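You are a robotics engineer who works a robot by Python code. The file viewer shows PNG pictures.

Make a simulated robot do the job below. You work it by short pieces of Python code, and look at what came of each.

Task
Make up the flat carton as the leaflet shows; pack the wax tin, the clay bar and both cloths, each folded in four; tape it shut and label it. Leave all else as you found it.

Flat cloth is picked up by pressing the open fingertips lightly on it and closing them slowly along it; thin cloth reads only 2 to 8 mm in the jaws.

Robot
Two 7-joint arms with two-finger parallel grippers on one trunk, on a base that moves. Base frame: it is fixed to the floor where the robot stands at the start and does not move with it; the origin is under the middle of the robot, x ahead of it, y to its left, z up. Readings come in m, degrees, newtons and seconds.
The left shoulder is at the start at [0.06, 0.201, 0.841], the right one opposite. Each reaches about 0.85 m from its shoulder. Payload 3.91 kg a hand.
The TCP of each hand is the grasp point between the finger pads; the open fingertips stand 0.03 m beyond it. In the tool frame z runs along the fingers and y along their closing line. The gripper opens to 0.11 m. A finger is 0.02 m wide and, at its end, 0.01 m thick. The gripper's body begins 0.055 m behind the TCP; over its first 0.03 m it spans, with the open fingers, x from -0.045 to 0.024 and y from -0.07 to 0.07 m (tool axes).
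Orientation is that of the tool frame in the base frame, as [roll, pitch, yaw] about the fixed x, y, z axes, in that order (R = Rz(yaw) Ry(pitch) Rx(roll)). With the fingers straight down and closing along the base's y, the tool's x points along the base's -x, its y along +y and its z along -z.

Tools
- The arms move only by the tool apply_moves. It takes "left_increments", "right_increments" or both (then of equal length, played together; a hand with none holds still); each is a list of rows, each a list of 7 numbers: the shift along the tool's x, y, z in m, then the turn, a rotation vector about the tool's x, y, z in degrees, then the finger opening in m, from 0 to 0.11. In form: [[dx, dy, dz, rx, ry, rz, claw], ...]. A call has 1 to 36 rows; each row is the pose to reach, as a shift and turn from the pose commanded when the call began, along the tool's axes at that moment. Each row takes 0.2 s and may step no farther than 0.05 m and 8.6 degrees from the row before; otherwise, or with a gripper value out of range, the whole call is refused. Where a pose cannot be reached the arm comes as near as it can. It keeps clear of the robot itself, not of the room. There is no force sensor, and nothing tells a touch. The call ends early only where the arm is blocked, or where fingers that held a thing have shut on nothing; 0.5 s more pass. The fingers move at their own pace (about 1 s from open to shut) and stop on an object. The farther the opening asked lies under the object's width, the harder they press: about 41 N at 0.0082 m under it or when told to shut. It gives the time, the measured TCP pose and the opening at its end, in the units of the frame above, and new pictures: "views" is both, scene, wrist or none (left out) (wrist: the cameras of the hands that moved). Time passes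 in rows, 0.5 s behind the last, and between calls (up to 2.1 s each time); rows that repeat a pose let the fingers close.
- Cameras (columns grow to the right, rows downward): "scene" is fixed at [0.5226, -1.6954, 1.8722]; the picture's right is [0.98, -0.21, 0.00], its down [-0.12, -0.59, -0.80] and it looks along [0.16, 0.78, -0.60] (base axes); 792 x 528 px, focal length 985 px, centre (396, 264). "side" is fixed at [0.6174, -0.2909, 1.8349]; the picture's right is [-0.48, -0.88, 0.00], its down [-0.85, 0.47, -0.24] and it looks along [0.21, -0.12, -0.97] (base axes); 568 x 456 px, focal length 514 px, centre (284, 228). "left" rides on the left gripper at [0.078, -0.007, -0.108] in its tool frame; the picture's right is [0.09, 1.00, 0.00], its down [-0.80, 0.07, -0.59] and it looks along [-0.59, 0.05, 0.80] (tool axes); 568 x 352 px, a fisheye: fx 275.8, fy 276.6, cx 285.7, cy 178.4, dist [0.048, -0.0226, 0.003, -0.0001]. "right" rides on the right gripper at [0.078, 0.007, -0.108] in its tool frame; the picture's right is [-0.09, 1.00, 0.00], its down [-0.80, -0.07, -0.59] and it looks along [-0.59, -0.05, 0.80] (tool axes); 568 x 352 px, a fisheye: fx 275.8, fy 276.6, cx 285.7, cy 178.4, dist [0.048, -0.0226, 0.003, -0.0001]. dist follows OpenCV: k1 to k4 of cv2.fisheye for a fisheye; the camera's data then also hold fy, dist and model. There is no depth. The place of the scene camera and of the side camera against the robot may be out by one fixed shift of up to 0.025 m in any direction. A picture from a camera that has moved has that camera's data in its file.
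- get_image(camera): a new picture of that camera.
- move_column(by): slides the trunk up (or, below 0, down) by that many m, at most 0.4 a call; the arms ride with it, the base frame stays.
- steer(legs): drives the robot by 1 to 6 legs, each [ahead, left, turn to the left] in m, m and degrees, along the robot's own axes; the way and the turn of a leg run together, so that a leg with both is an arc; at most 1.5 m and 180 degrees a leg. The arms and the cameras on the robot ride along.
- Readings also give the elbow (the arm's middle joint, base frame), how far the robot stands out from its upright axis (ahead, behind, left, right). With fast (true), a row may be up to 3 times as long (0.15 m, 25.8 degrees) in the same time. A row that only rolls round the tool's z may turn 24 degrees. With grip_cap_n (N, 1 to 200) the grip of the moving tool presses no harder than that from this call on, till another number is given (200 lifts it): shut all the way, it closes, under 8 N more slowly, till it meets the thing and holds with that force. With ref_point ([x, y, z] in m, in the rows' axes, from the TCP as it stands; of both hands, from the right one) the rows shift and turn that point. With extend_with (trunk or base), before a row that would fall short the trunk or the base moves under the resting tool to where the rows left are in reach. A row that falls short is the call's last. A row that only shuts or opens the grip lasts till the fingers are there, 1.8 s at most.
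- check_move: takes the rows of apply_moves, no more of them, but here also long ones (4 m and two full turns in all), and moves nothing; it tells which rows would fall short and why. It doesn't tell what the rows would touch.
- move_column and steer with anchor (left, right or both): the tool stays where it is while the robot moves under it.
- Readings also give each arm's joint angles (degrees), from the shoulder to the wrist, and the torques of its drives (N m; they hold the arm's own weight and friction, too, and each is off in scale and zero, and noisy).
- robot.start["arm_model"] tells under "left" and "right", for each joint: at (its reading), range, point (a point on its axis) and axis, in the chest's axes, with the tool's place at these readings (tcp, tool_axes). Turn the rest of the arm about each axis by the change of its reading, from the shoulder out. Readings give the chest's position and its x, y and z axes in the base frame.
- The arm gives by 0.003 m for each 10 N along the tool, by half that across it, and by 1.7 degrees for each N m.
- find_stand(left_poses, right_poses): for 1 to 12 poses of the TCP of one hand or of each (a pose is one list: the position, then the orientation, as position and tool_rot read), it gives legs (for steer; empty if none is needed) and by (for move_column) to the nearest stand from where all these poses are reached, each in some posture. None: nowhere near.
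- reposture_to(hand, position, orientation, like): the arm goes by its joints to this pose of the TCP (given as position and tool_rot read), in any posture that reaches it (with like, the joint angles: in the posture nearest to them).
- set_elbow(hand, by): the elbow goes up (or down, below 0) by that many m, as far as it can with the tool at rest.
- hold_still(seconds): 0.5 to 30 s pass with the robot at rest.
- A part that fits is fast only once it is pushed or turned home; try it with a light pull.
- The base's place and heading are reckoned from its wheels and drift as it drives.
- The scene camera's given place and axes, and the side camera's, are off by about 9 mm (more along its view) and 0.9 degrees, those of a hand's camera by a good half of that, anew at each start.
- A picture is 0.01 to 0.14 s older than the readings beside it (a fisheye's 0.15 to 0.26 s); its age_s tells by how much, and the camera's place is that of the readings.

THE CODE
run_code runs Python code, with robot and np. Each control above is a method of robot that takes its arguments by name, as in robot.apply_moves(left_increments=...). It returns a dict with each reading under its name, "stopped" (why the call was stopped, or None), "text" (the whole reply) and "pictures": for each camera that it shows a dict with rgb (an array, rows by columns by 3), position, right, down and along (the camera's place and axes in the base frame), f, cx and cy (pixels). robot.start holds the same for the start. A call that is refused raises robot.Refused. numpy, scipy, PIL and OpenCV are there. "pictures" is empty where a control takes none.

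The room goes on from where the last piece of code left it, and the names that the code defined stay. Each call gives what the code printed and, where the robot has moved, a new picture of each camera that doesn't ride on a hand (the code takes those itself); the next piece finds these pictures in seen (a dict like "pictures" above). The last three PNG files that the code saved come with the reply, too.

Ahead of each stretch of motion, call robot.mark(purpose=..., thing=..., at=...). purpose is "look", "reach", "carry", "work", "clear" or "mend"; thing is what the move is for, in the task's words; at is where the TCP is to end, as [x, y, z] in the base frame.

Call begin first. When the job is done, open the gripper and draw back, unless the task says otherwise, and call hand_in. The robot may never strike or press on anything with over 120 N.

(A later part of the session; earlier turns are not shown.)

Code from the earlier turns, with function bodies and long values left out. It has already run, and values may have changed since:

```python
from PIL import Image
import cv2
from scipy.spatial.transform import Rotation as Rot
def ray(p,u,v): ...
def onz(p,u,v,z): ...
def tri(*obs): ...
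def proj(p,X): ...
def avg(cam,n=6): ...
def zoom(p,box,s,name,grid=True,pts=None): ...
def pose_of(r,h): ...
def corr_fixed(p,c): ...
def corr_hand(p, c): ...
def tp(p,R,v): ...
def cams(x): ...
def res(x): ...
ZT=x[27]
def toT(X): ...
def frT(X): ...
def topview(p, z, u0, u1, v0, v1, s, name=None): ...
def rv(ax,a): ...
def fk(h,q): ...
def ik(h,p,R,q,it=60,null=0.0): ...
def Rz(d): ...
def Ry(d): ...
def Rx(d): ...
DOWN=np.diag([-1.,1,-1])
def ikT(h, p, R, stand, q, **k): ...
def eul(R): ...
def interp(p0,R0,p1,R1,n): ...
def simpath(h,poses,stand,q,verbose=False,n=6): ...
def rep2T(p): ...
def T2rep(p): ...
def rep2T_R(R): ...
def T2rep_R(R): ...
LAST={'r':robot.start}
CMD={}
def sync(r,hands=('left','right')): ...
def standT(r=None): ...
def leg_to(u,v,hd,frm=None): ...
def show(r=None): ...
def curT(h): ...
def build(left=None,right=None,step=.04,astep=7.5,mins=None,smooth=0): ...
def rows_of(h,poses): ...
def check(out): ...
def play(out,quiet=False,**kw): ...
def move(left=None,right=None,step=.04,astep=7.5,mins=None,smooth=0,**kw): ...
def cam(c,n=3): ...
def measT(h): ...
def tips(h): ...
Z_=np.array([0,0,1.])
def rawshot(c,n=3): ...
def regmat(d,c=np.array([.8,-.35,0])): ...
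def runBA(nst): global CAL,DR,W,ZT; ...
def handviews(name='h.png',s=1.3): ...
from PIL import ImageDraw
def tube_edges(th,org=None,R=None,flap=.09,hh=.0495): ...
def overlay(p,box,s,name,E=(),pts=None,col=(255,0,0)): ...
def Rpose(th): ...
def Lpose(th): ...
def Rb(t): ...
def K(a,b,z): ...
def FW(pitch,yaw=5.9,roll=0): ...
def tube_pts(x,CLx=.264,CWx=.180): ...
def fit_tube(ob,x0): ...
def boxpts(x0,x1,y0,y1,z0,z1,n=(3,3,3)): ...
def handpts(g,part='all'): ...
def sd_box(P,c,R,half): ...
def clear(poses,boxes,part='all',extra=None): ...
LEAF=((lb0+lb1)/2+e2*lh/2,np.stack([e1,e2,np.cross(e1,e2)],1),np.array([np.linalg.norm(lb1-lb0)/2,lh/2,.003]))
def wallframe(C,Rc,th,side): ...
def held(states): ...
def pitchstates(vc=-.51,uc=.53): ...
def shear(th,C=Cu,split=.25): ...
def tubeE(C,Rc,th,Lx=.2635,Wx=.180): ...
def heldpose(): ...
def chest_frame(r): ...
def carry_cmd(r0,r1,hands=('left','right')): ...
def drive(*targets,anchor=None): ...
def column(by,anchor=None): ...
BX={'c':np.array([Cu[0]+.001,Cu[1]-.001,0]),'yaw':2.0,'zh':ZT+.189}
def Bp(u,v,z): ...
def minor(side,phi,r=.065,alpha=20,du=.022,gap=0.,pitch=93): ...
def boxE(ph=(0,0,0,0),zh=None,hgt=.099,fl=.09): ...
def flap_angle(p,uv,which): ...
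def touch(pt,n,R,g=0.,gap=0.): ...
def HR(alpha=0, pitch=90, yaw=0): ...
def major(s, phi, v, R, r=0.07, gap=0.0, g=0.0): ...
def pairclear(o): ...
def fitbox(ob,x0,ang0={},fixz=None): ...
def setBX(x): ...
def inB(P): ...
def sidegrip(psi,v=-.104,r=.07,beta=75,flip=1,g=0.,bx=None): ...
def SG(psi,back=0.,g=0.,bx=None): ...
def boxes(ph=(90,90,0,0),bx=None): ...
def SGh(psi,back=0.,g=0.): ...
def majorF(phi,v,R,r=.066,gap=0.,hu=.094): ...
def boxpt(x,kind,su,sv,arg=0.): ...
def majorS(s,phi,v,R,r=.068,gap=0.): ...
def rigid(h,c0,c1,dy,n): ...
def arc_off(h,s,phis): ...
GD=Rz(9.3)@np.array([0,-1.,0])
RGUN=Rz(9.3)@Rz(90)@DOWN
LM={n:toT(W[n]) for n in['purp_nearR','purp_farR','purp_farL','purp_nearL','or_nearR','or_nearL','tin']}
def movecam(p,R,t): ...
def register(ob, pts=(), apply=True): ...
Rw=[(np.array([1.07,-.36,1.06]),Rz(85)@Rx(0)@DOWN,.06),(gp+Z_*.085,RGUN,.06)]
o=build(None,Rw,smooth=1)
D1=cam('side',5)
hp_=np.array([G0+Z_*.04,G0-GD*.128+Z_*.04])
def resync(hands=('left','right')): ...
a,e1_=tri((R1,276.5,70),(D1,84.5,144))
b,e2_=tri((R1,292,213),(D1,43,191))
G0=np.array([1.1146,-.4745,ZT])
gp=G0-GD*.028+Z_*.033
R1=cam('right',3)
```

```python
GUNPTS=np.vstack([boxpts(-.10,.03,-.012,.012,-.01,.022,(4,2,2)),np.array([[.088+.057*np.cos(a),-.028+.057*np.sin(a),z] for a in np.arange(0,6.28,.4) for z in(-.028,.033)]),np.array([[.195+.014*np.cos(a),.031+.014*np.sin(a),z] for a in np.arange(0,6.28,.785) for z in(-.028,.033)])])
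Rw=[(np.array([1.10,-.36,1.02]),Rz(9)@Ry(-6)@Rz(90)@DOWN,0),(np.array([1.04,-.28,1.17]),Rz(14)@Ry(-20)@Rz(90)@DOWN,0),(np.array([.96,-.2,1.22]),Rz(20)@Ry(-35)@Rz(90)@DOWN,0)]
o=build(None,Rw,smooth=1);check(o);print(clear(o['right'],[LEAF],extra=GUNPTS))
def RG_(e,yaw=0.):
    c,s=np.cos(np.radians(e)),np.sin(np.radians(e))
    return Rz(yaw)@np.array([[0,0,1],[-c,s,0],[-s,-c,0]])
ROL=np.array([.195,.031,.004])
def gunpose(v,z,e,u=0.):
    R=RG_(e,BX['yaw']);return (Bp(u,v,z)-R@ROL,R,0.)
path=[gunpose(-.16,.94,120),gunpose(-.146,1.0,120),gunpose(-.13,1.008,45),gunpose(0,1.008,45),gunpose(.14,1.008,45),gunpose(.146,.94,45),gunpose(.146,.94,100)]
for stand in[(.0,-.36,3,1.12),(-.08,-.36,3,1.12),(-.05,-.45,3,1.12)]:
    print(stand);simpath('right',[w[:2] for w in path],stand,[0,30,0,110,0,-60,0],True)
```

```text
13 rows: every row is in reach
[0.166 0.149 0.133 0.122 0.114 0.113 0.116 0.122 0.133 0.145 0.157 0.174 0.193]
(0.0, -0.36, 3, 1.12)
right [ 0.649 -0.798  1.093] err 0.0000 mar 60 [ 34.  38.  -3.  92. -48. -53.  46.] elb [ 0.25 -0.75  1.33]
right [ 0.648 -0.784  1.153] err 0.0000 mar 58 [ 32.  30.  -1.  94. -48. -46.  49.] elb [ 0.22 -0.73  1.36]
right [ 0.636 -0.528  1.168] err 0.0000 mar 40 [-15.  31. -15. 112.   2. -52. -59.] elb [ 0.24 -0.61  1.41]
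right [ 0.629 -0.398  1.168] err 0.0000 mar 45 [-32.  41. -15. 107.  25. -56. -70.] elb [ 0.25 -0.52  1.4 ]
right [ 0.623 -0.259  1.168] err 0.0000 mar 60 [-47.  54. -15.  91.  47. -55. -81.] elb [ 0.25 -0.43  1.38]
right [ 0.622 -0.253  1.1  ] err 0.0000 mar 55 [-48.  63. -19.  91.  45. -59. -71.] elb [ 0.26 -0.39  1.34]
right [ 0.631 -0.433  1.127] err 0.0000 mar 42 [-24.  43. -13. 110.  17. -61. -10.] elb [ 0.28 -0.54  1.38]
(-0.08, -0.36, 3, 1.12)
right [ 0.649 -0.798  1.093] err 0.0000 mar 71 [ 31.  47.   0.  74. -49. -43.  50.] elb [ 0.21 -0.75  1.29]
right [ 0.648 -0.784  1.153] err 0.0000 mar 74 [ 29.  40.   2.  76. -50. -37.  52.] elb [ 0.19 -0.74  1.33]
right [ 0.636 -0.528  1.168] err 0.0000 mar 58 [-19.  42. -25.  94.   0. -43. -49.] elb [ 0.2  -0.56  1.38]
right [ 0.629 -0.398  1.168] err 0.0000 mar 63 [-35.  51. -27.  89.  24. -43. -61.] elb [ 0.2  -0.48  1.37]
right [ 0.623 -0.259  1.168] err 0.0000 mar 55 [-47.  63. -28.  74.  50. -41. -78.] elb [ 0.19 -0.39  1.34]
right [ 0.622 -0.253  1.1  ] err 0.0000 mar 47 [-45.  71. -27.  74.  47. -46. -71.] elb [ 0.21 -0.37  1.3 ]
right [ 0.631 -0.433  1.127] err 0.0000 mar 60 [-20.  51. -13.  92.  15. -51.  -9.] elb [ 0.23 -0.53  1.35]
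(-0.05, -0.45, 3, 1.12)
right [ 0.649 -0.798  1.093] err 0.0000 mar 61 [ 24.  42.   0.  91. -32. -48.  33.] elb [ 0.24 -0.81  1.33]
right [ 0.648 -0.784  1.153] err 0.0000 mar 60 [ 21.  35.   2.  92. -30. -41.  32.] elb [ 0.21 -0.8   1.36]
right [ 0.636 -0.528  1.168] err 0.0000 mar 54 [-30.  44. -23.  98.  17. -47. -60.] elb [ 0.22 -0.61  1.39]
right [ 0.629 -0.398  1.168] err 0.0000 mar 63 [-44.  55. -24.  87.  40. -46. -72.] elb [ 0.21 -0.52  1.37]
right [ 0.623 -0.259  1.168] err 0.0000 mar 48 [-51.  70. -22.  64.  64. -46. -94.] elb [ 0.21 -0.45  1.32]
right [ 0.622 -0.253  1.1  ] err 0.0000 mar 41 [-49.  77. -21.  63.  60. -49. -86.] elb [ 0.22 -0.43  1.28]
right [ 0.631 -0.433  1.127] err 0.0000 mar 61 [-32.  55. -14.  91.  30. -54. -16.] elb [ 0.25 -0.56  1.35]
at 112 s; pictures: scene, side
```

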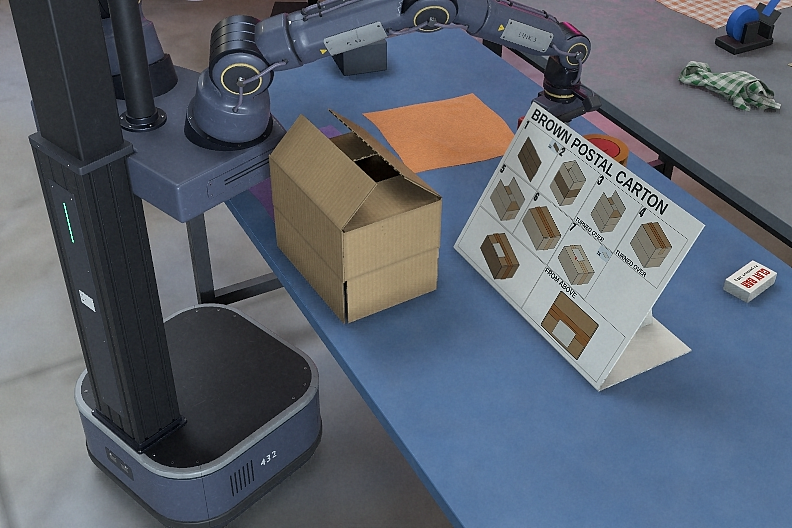

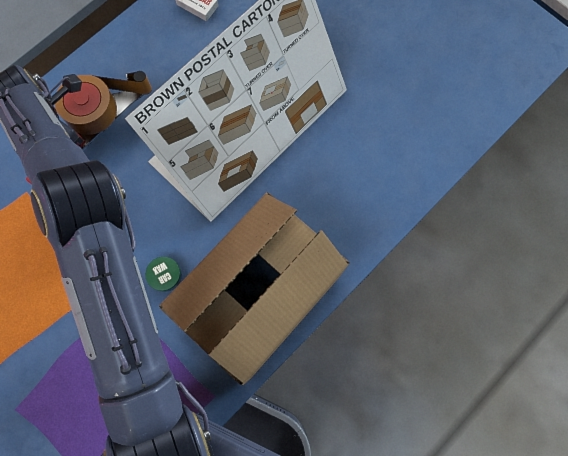

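```python
play(o,quiet=True)
drive((.16,-.15,14),(0.0,-.40,3))
S1=cam('scene',5);D1=cam('side',5);R1=cam('right');L1=cam('left')
p,R,g=measT('right');print(p,proj(D1,p+R@ROL),proj(S1,p+R@ROL))
handviews();
```

```text
t 119.0 stopped None stand [ 0.002 -0.393  2.973  1.12 ]
  left [ 0.4938 -0.239   1.1697] dev [ 0.0029 -0.0027  0.0006] 0.0 g 0.0398 q [  24   37   71   90  120  -85 -129] tq [-4.68, -11.29, 4.12, -4.91, -0.34, 0.07, 0.09]
  right [ 0.4853 -0.6542  1.2207] dev [ 0.0002 -0.0021  0.0007] 0.4 g 0.0218 q [ 23  -4  24 104 -23  45 -83] tq [-2.25, -8.77, 2.97, -9.26, -0.55, -1.17, -0.15]
[ 0.4853 -0.6542  1.2207] [[517.7636 170.033 ]] [[347.4337 194.0262]]
at 119 s; pictures: scene, side, h.png
```

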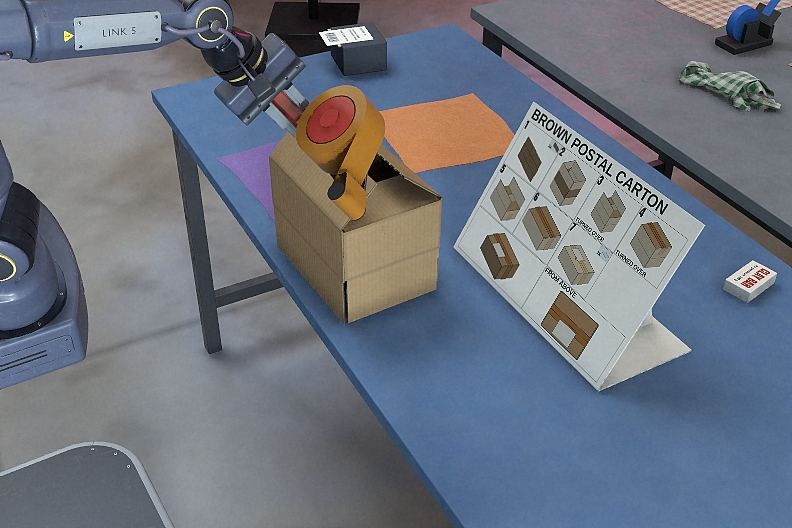

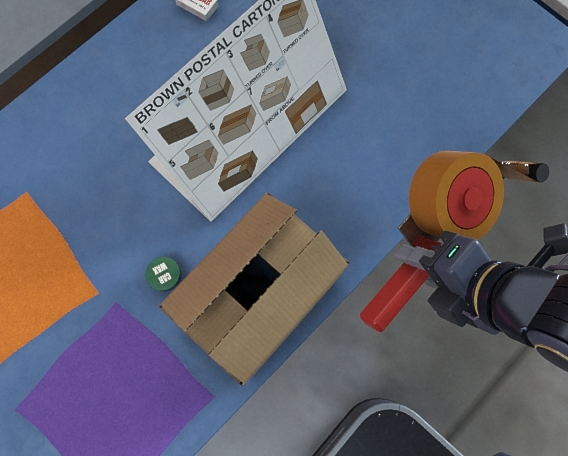

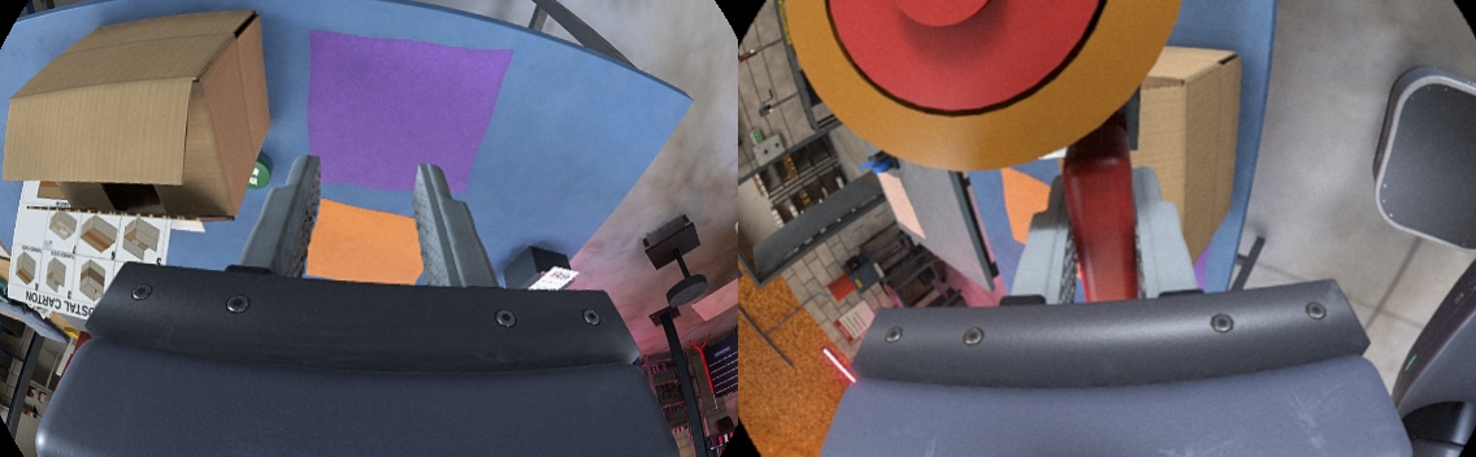

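```python
S1=cam('scene',10);D1=cam('side',10)
zoom(S1,(270,75,400,230),8,'z.png');zoom(D1,(390,130,568,260),8,'z2.png')
overlay(L1,(0,0,568,352),2.4,'z3.png',pts=np.array(list(LM.values())))
```

```text
at 119 s; pictures: z.png, z2.png, z3.png
```

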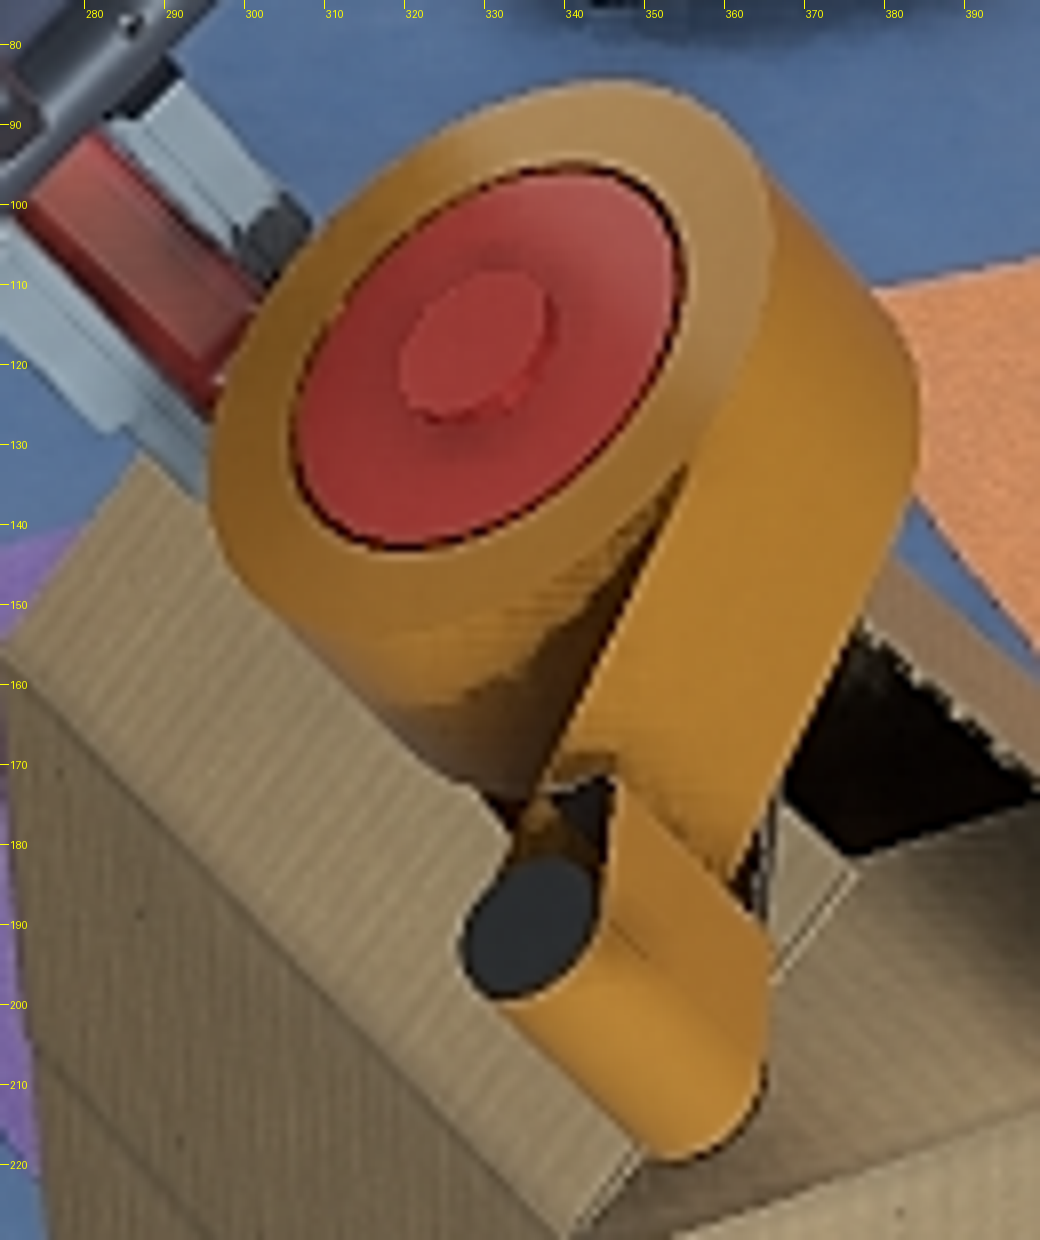

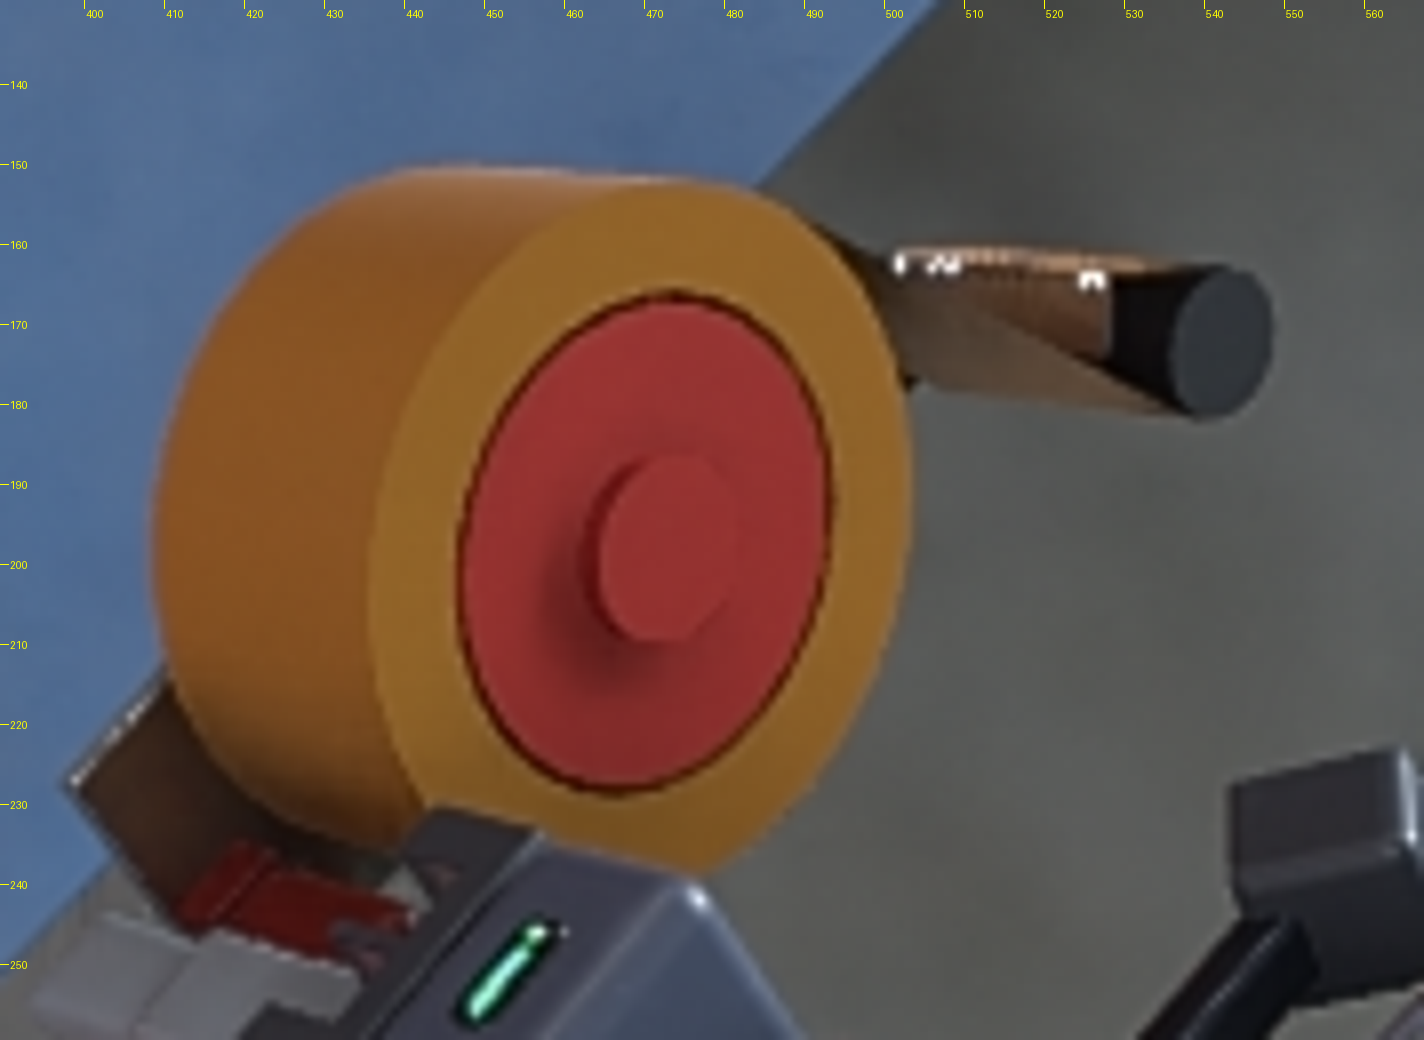

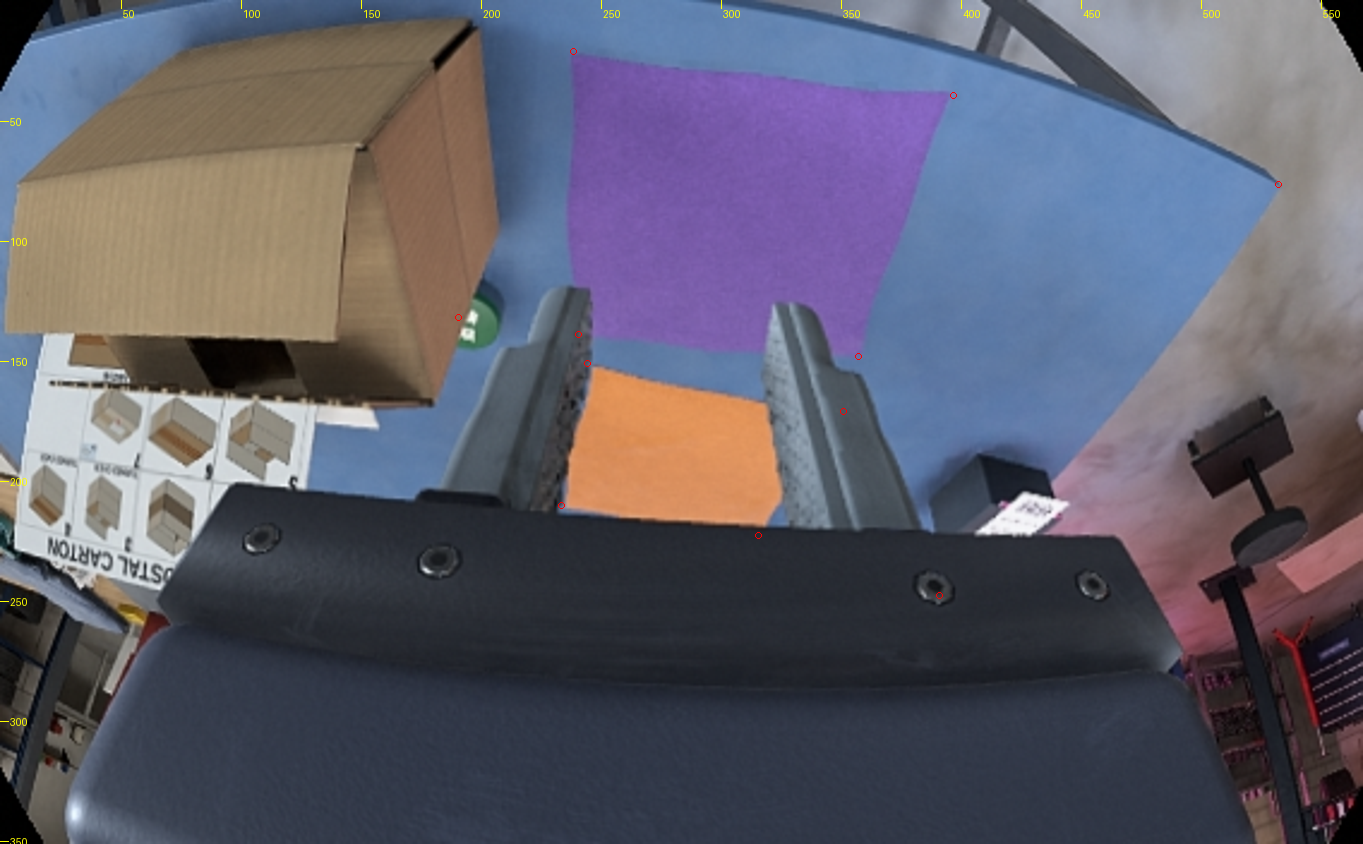

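```python
Rg,tg=register([(L1,LM['purp_nearR'],(238,22.5)),(L1,LM['purp_nearL'],(395.5,37.5)),(L1,LM['tab_nearL'],(532.5,76)),(L1,LM['or_nearR'],(245.5,152.3))])
resync()
p,R,g=measT('right')
for n,a,b in[('roller end',(335.5,190.3),(542.3,172)),('teeth near',(346.3,171.3),(528,164)),('root near',(338,173.5),(528,174)),('hub',(329,117.5),(473.5,198)),('rollface',(330.7,119),(469.5,197.3)),('teeth far',(365.5,190.5),(501,161))]:
    X,e_=tri((S1,*a),(D1,*b));print(n,R.T@(X-p),np.round(e_,4))
def onplane(c,uv,P0,n):
    o_,d=ray(c,*uv);return o_+d*((P0-o_)@n)/(d@n)
def profile(c,zt,name,s=7000,x0=.13,x1=.23,y0=-.03,y1=.06):
    xs=np.arange(x0,x1,1/s);ys=np.arange(y0,y1,1/s);X,Y=np.meshgrid(xs,ys)
    P_=p+np.stack([X.ravel(),Y.ravel(),np.full(X.size,zt)],1)@R.T
    uv=proj(c,P_).astype(np.float32).reshape(*X.shape,2)
    im=Image.fromarray(cv2.remap(c['rgb'],uv[...,0],uv[...,1],cv2.INTER_CUBIC));d=ImageDraw.Draw(im)
    for x in np.arange(x0,x1,.01):
        d.text(((x-x0)*s,2),'%.2f'%x,fill=(255,255,0))
        for y in np.arange(y0,y1,.01): d.ellipse([(x-x0)*s-1,(y-y0)*s-1,(x-x0)*s+1,(y-y0)*s+1],fill=(0,255,0))
    for y in np.arange(y0,y1,.01): d.text((2,(y-y0)*s),'%.2f'%y,fill=(255,255,0))
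    return im
im=Image.new('RGB',(1410,630));im.paste(profile(S1,-.021,''),(0,0));im.paste(profile(D1,-.021,''),(705,0));im.save('z.png')
```

```text
drift [-0.003   0.0015] -0.5140750589570733 [-0.1 -0.2  0.6  1.5 -0.  -1.1 -0.6 -0.5 -0.3]
roller end [ 0.2059  0.033  -0.0189] [0.001 0.001]
teeth near [ 0.1937  0.0074 -0.0176] [0.0012 0.0012]
root near [ 0.186   0.0168 -0.0183] [0.0016 0.0016]
hub [ 0.1001 -0.026  -0.0213] [0.0015 0.0015]
rollface [ 0.0991 -0.0268 -0.0165] [0.001 0.001]
teeth far [0.1954 0.0073 0.0259] [0.0014 0.0014]
at 119 s; pictures: z.png
```

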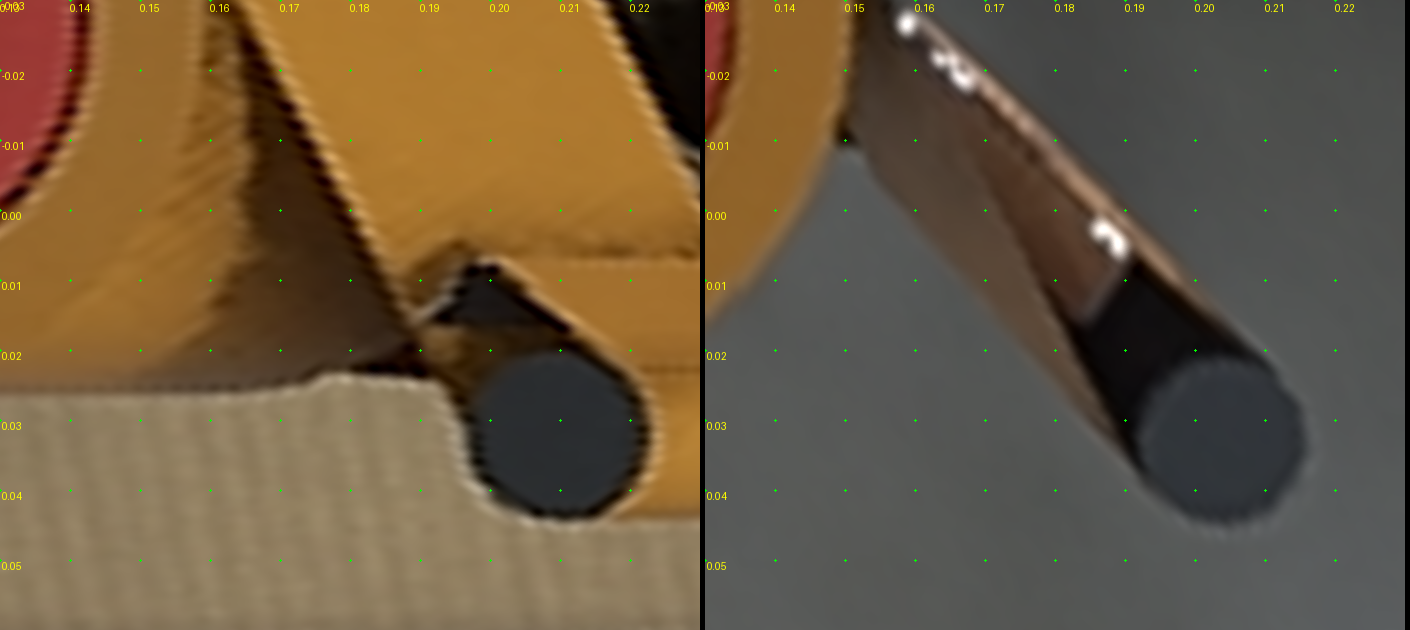

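```python
ROL=np.array([.202,.0325,.004]);RR_AD=.012
BX['c']=np.array([.638,-.514,0]);BX['yaw']=2.8;ZTOP=.9955
GUNPTS=np.vstack([boxpts(-.10,.03,-.012,.012,-.01,.022,(4,2,2)),np.array([[.095+.056*np.cos(a),-.027+.056*np.sin(a),z] for a in np.arange(0,6.28,.4) for z in(-.022,.033)]),boxpts(.015,.19,.02,.022,.03,.033,(5,2,2))])
def holder(z,v=.095,tilt=50,g=.07,u=0.):
    R=Rz(BX['yaw'])@Rx(-tilt)@Rz(-90)@DOWN
    return (Bp(u,v,z)-R@np.array([.01,0,.03]),R,g)
gs=gunpose(-.185,.952,118)
Rw=[(np.array([.56,-.76,1.22]),Rot.from_matrix([curT('right')[1],gs[1]]).mean().as_matrix(),0),(gs[0]+Z_*.05+np.array([0,-.01,0]),gs[1],0),gs]
o=build(None,Rw,smooth=1);check(o)
Bs=boxes((90,90,46,50))+[LEAF]
print(clear(o['right'],Bs,extra=np.vstack([GUNPTS,ROL[None]])),clear(o['right'],Bs))
simpath('right',[w[:2] for w in Rw],standT(),LAST['r']['right_joint angles'],True)
hp=holder(1.09)
res_=simpath('left',[hp[:2],holder(ZTOP)[:2]],standT(),[35,60,30,75,-10,50,-100],True)
q0=np.array(LAST['r']['left_joint angles']);q1=res_[0][2];s=standT()
for t in np.linspace(0,1,6): print(Rz(s[2])@fk('left',q0+(q1-q0)*t)[0]+[s[0],s[1],s[3]])
```

```text
20 rows: every row is in reach
[0.181 0.176 0.172 0.168 0.166 0.165 0.165 0.164 0.159 0.151 0.141 0.134 0.122 0.107 0.094 0.082 0.071 0.062 0.056 0.051] [0.182 0.178 0.175 0.173 0.172 0.172 0.174 0.177 0.18  0.18  0.18  0.181 0.184 0.182 0.178 0.169 0.157 0.146 0.134 0.121]
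right [ 0.56 -0.76  1.22] err 0.0000 mar 58 [  38.    9.   10.   94.   53.   36. -113.] elb [ 0.11 -0.73  1.42]
right [ 0.649 -0.832  1.165] err 0.0000 mar 38 [  45.   31.   16.   90.  125.   39. -134.] elb [ 0.2  -0.79  1.35]
right [ 0.649 -0.822  1.115] err 0.0000 mar 33 [  36.   36.    2.   92.  131.   48. -137.] elb [ 0.23 -0.78  1.34]
left [ 0.633 -0.403  1.117] err 0.0000 mar 46 [  2.  62.  38.  48.  -4.  66. -73.] elb [ 0.35 -0.11  1.26]
left [ 0.633 -0.403  1.022] err 0.0000 mar 49 [  6.  69.  37.  54.  -5.  57. -79.] elb [ 0.36 -0.1   1.22]
[ 0.4871 -0.235   1.1712]
[ 0.6375 -0.2523  1.2211]
[ 0.7169 -0.2902  1.2908]
[ 0.7223 -0.3598  1.3097]
[ 0.6832 -0.4181  1.2395]
[ 0.6325 -0.4026  1.1169]
at 119 s; pictures: scene, side
```

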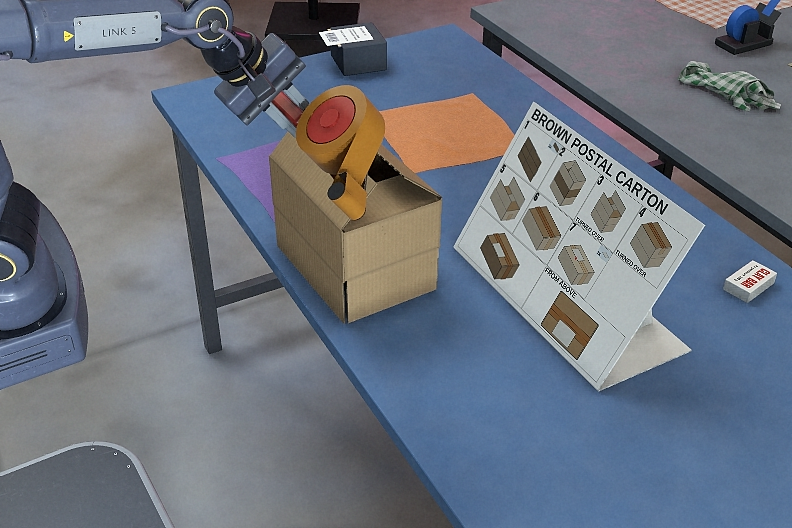

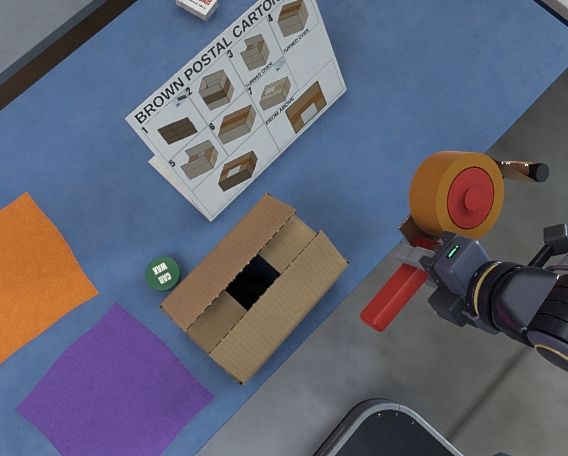

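```python
def jointpath(h,q1,n=12):
    q0=np.array(LAST['r'][h+'_joint angles']);s=standT();out=[]
    for t in np.linspace(0,1,n):
        p,R,_,_=fk(h,q0+(q1-q0)*t);out.append((Rz(s[2])@p+[s[0],s[1],s[3]],Rz(s[2])@R,CMD[h][2]))
    return out
gs=gunpose(-.195,.975,118)
qR,e_,_=ikT('right',gs[0],gs[1],standT(),[34,38,-3,92,-48,-53,46],null=3.);print(qR,e_)
jp=jointpath('right',qR);print(np.array([w[0] for w in jp]));print(clear(jp,Bs,extra=np.vstack([GUNPTS,ROL[None]])),clear(jp,Bs))
def reposture(h,p,R,like):
    r=robot.reposture_to(hand=h,position=[float(a) for a in T2rep(p)],orientation=[float(a) for a in eul(T2rep_R(R))],like=[float(a) for a in like]);LAST['r']=r
    CMD[h][0]=T2rep(p);CMD[h][1]=T2rep_R(R);show(r)
    if r['stopped']: print(r['text'])
    return r
```

```text
[ 32.4802  33.2398  -2.6551  90.4748 -51.0458 -47.5003  49.4991] 2.70517147916913e-06
[[ 0.4749 -0.6499  1.223 ]
 [ 0.5079 -0.6722  1.2189]
 [ 0.5377 -0.6951  1.2144]
 [ 0.5641 -0.7179  1.2093]
 [ 0.5868 -0.7401  1.2035]
 [ 0.6061 -0.7608  1.197 ]
 [ 0.6218 -0.7796  1.1898]
 [ 0.6341 -0.796   1.1816]
 [ 0.643  -0.8096  1.1724]
 [ 0.6485 -0.8203  1.1621]
 [ 0.6507 -0.8278  1.1507]
 [ 0.6496 -0.8323  1.1381]]
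[0.193 0.169 0.153 0.145 0.146 0.153 0.152 0.15  0.136 0.113 0.088 0.061] [0.192 0.17  0.156 0.153 0.158 0.159 0.149 0.144 0.144 0.147 0.146 0.137]
at 119 s; pictures: none, as the robot has not moved
```

```python
robot.mark(purpose='carry',thing='tape gun',at=list(T2rep(gs[0])))
reposture('right',gs[0],gs[1],qR)
robot.mark(purpose='reach',thing='long bottom flaps',at=list(T2rep(hp[0])))
try:
    reposture('left',hp[0],hp[1],q1)
except robot.Refused as ex: print(ex)
S1=cam('scene',5);D1=cam('side',5);L1=cam('left')
overlay(L1,(0,0,568,352),2.4,'z.png',boxE((90,90,46,50)))
```

```text
Traceback (most recent call last):
  File "code73", line 3, in <module>
    reposture('right',gs[0],gs[1],qR)
    ~~~~~~~~~^^^^^^^^^^^^^^^^^^^^^^^^
  File "code72", line 11, in reposture
    r=robot.reposture_to(hand=h,position=[float(a) for a in T2rep(p)],orientation=[float(a) for a in eul(T2rep_R(R))],like=[float(a) for a in like]);LAST['r']=r
Refused: it found no way there; nothing moved
at 119 s; pictures: scene, side
```

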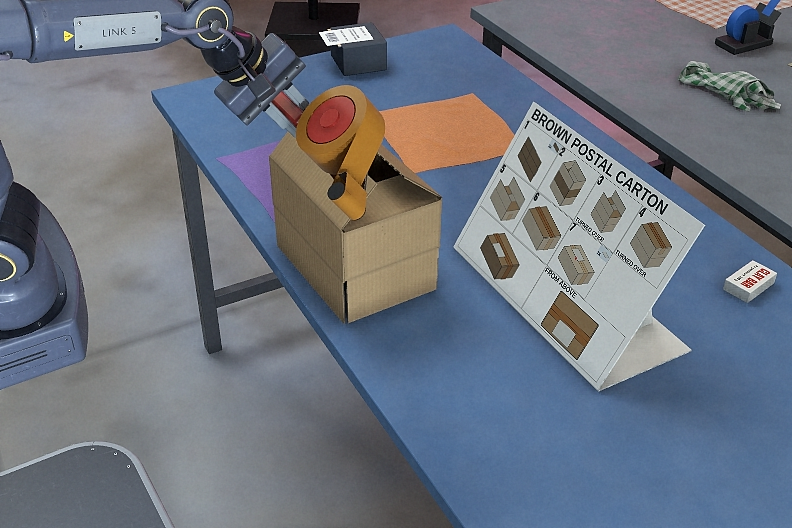

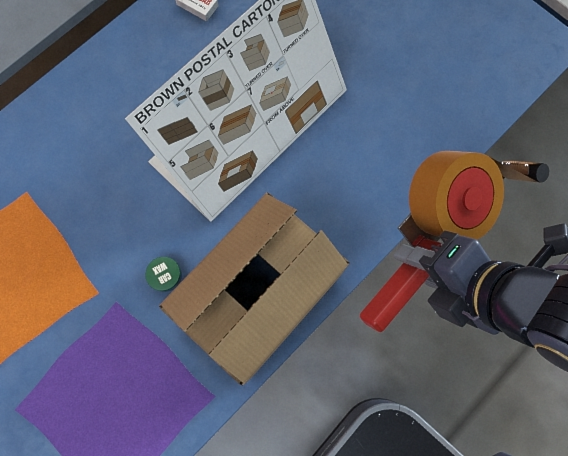

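```python
def jointrows(h,p1,R1,q1,g=None,n=24):
    jp=jointpath(h,np.array(q1,float),n);p0,R0,g0=curT(h);g=g0 if g is None else g
    d0=p0-jp[0][0];d1=p1-jp[-1][0];r0=Rot.from_matrix(R0@jp[0][1].T).as_rotvec();r1=Rot.from_matrix(R1@jp[-1][1].T).as_rotvec()
    return [(p+d0*(1-t)+d1*t,Rot.from_rotvec(r0*(1-t)+r1*t).as_matrix()@R,g) for (p,R,_),t in list(zip(jp,np.linspace(0,1,n)))[1:]]
Rw=jointrows('right',gs[0],gs[1],qR,n=21);Lw=jointrows('left',hp[0],hp[1],q1,.07,n=21)
o=build(Lw,Rw,step=.045,astep=8.3);check(o);print(pairclear(o))
from scipy.spatial.distance import cdist
print([round(cdist(a[0]+handpts(a[2])@a[1].T,b[0]+GUNPTS@b[1].T).min(),2) for a,b in zip(o['left'],o['right'])]);print(clear(o['left'],Bs))
```

```text
28 rows: every row is in reach
[0.303 0.307 0.311 0.316 0.321 0.326 0.331 0.336 0.346 0.355 0.361 0.361 0.359 0.355 0.351 0.341 0.323 0.308 0.297 0.291 0.292 0.29  0.291 0.293
 0.299 0.307 0.318 0.331]
[np.float64(0.25), np.float64(0.25), np.float64(0.26), np.float64(0.26), np.float64(0.27), np.float64(0.27), np.float64(0.28), np.float64(0.29), np.float64(0.3), np.float64(0.31), np.float64(0.32), np.float64(0.33), np.float64(0.34), np.float64(0.35), np.float64(0.35), np.float64(0.34), np.float64(0.34), np.float64(0.34), np.float64(0.34), np.float64(0.34), np.float64(0.34), np.float64(0.34), np.float64(0.33), np.float64(0.33), np.float64(0.33), np.float64(0.33), np.float64(0.33), np.float64(0.32)]
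[0.162 0.151 0.147 0.146 0.151 0.159 0.168 0.176 0.197 0.193 0.19  0.189 0.188 0.185 0.18  0.173 0.163 0.15  0.137 0.124 0.119 0.115 0.112 0.103
 0.085 0.069 0.054 0.039]
at 119 s; pictures: scene, side
```

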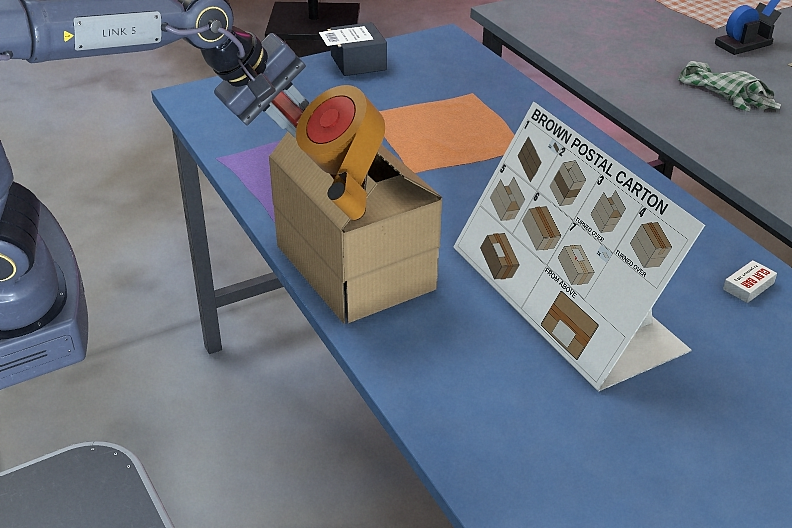

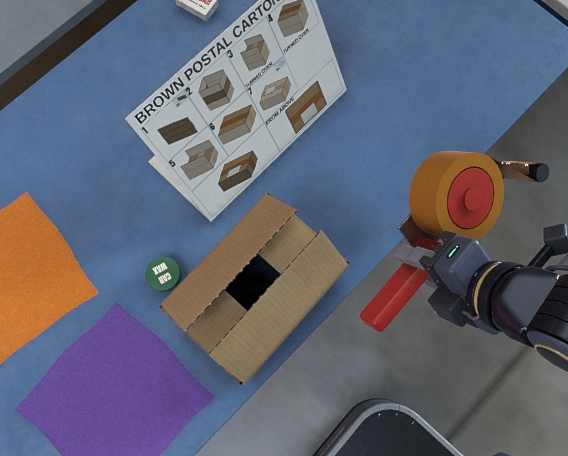

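```python
robot.mark(purpose='carry',thing='tape gun',at=list(T2rep(gs[0])))
play(o)
S1=cam('scene',5);D1=cam('side',5);L1=cam('left')
overlay(L1,(0,0,568,352),2.4,'z.png',boxE((90,90,46,50)))
def gunE():
    p,R,g=measT('right');E=[]
    for z in(-.023,.025):
        c=[p+R@(ROL+[RR_AD*np.cos(a),RR_AD*np.sin(a),z]) for a in np.linspace(0,2*np.pi,13)];E+=list(zip(c[:-1],c[1:]))
    E.append((p+R@(ROL+[-.012,-.0255,-.023]),p+R@(ROL+[-.012,-.0255,.025])))
    return E
overlay(S1,(330,120,530,330),5,'z2.png',gunE()+boxE((90,90,46,50))[:8])
```

```text
t 125.1 stopped None stand [-0.001 -0.387  2.459  1.12 ]
  left [ 0.6324 -0.4025  1.1179] dev [-0.0001  0.0001  0.001 ] 0.3 g 0.0699 q [-10  56   4  51  28  68 -87] tq [-7.47, -16.71, 1.93, -6.7, 0.68, -0.13, 0.15]
  right [ 0.6493 -0.833   1.1386] dev [-0.0003 -0.0007  0.0005] 0.3 g 0.0218 q [ 68  42  52  92 -52 -27  22] tq [-4.38, -18.74, 7.41, -5.03, 0.05, -1.91, 0.07]
at 125 s; pictures: scene, side, z.png, z2.png
```

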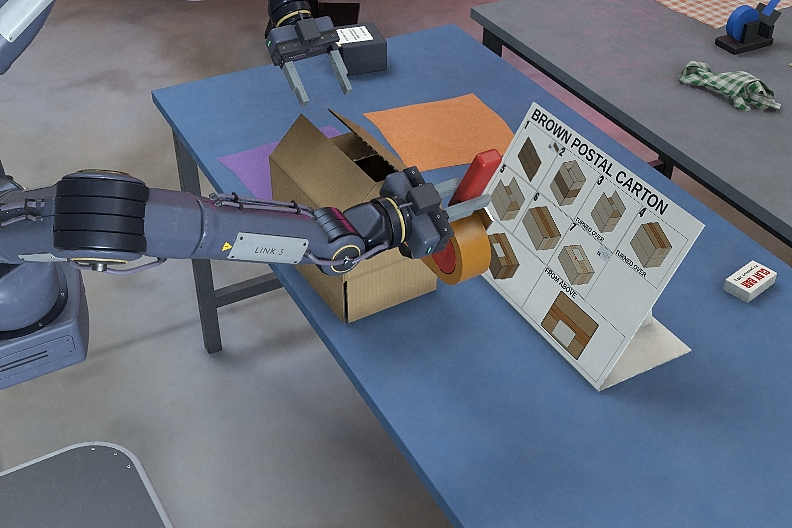

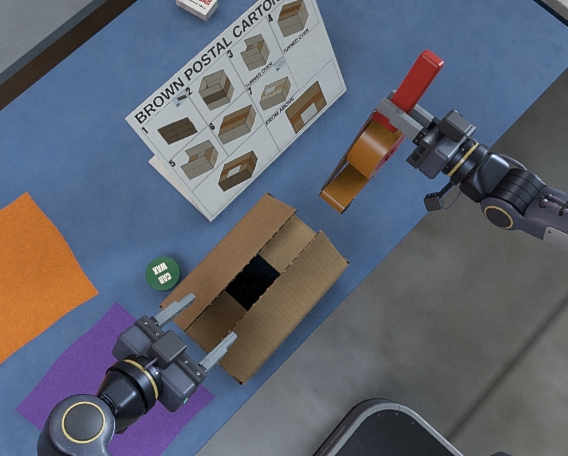

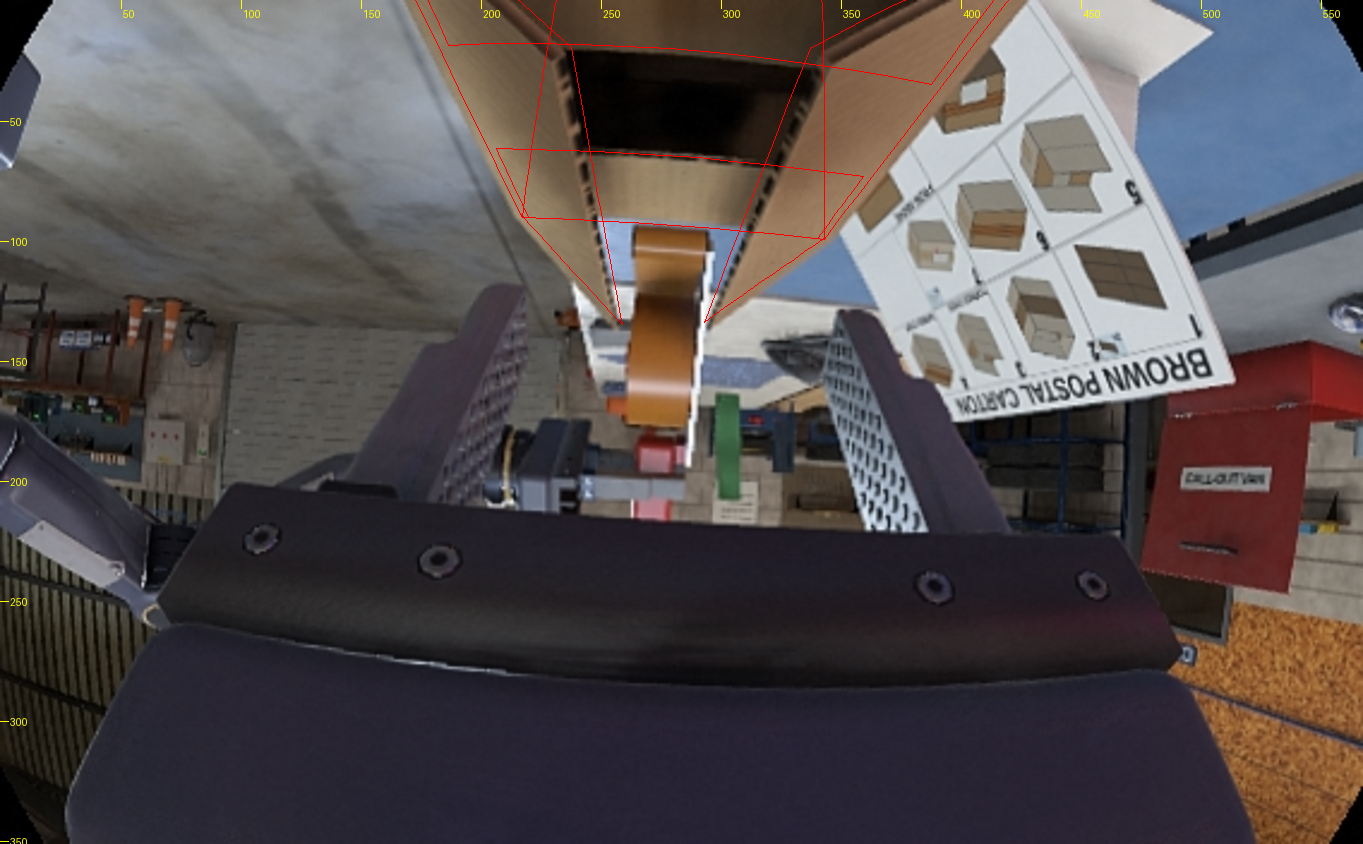

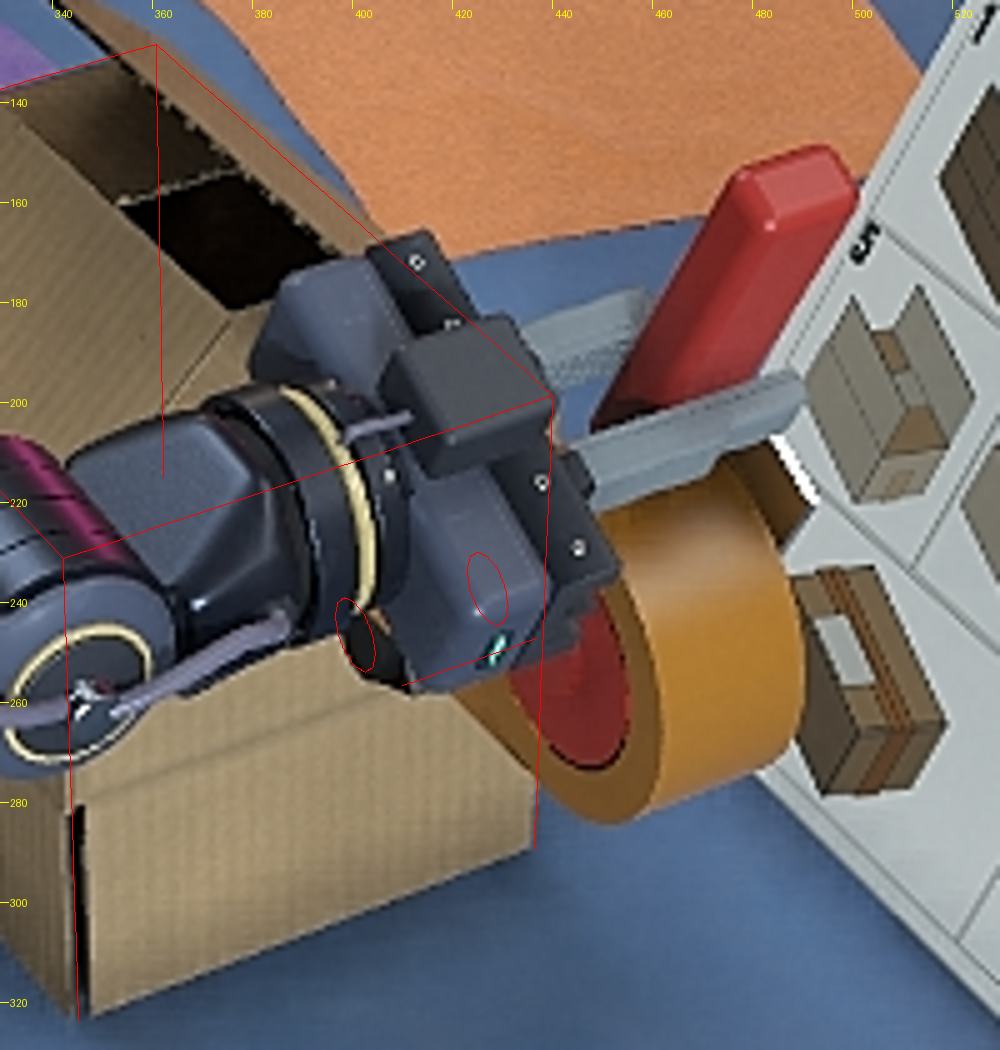

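```python
robot.mark(purpose='work',thing='long bottom flaps',at=list(T2rep(holder(ZTOP)[0])))
move([holder(1.052),holder(ZTOP-.002)],None,step=.015)
S1=cam('scene',5);D1=cam('side',5);L1=cam('left')
def boxTop(zt=None):
    zt=ZTOP if zt is None else zt;a,b=.093,.1335
    c=[(a,b),(a,-b),(-a,-b),(-a,b)];E=[(Bp(0,b,zt),Bp(0,-b,zt))]
    for i in range(4): E+=[(Bp(*c[i],zt),Bp(*c[(i+1)%4],zt)),(Bp(*c[i],zt),Bp(*c[i],ZT))]
    return E
overlay(L1,(130,30,440,220),4.5,'z.png',boxTop()+gunE());overlay(D1,(140,130,400,400),4.5,'z2.png',boxTop()+gunE())
```

```text
t 127.0 stopped None stand [-0.001 -0.387  2.459  1.12 ]
  left [ 0.6325 -0.4026  1.0252] dev [-0.0001 -0.      0.0048] 0.3 g 0.0699 q [ -6  63   6  56  29  59 -95] tq [-4.93, -12.28, 0.11, -3.22, -0.75, -0.29, 0.08]
  right [ 0.649  -0.8328  1.1384] dev [-0.0006 -0.0005  0.0003] 0.3 g 0.0218 q [ 68  42  52  92 -52 -27  22] tq [-4.34, -17.61, 7.6, -5.55, -0.05, -1.94, 0.1]
at 127 s; pictures: scene, side, z.png, z2.png
```

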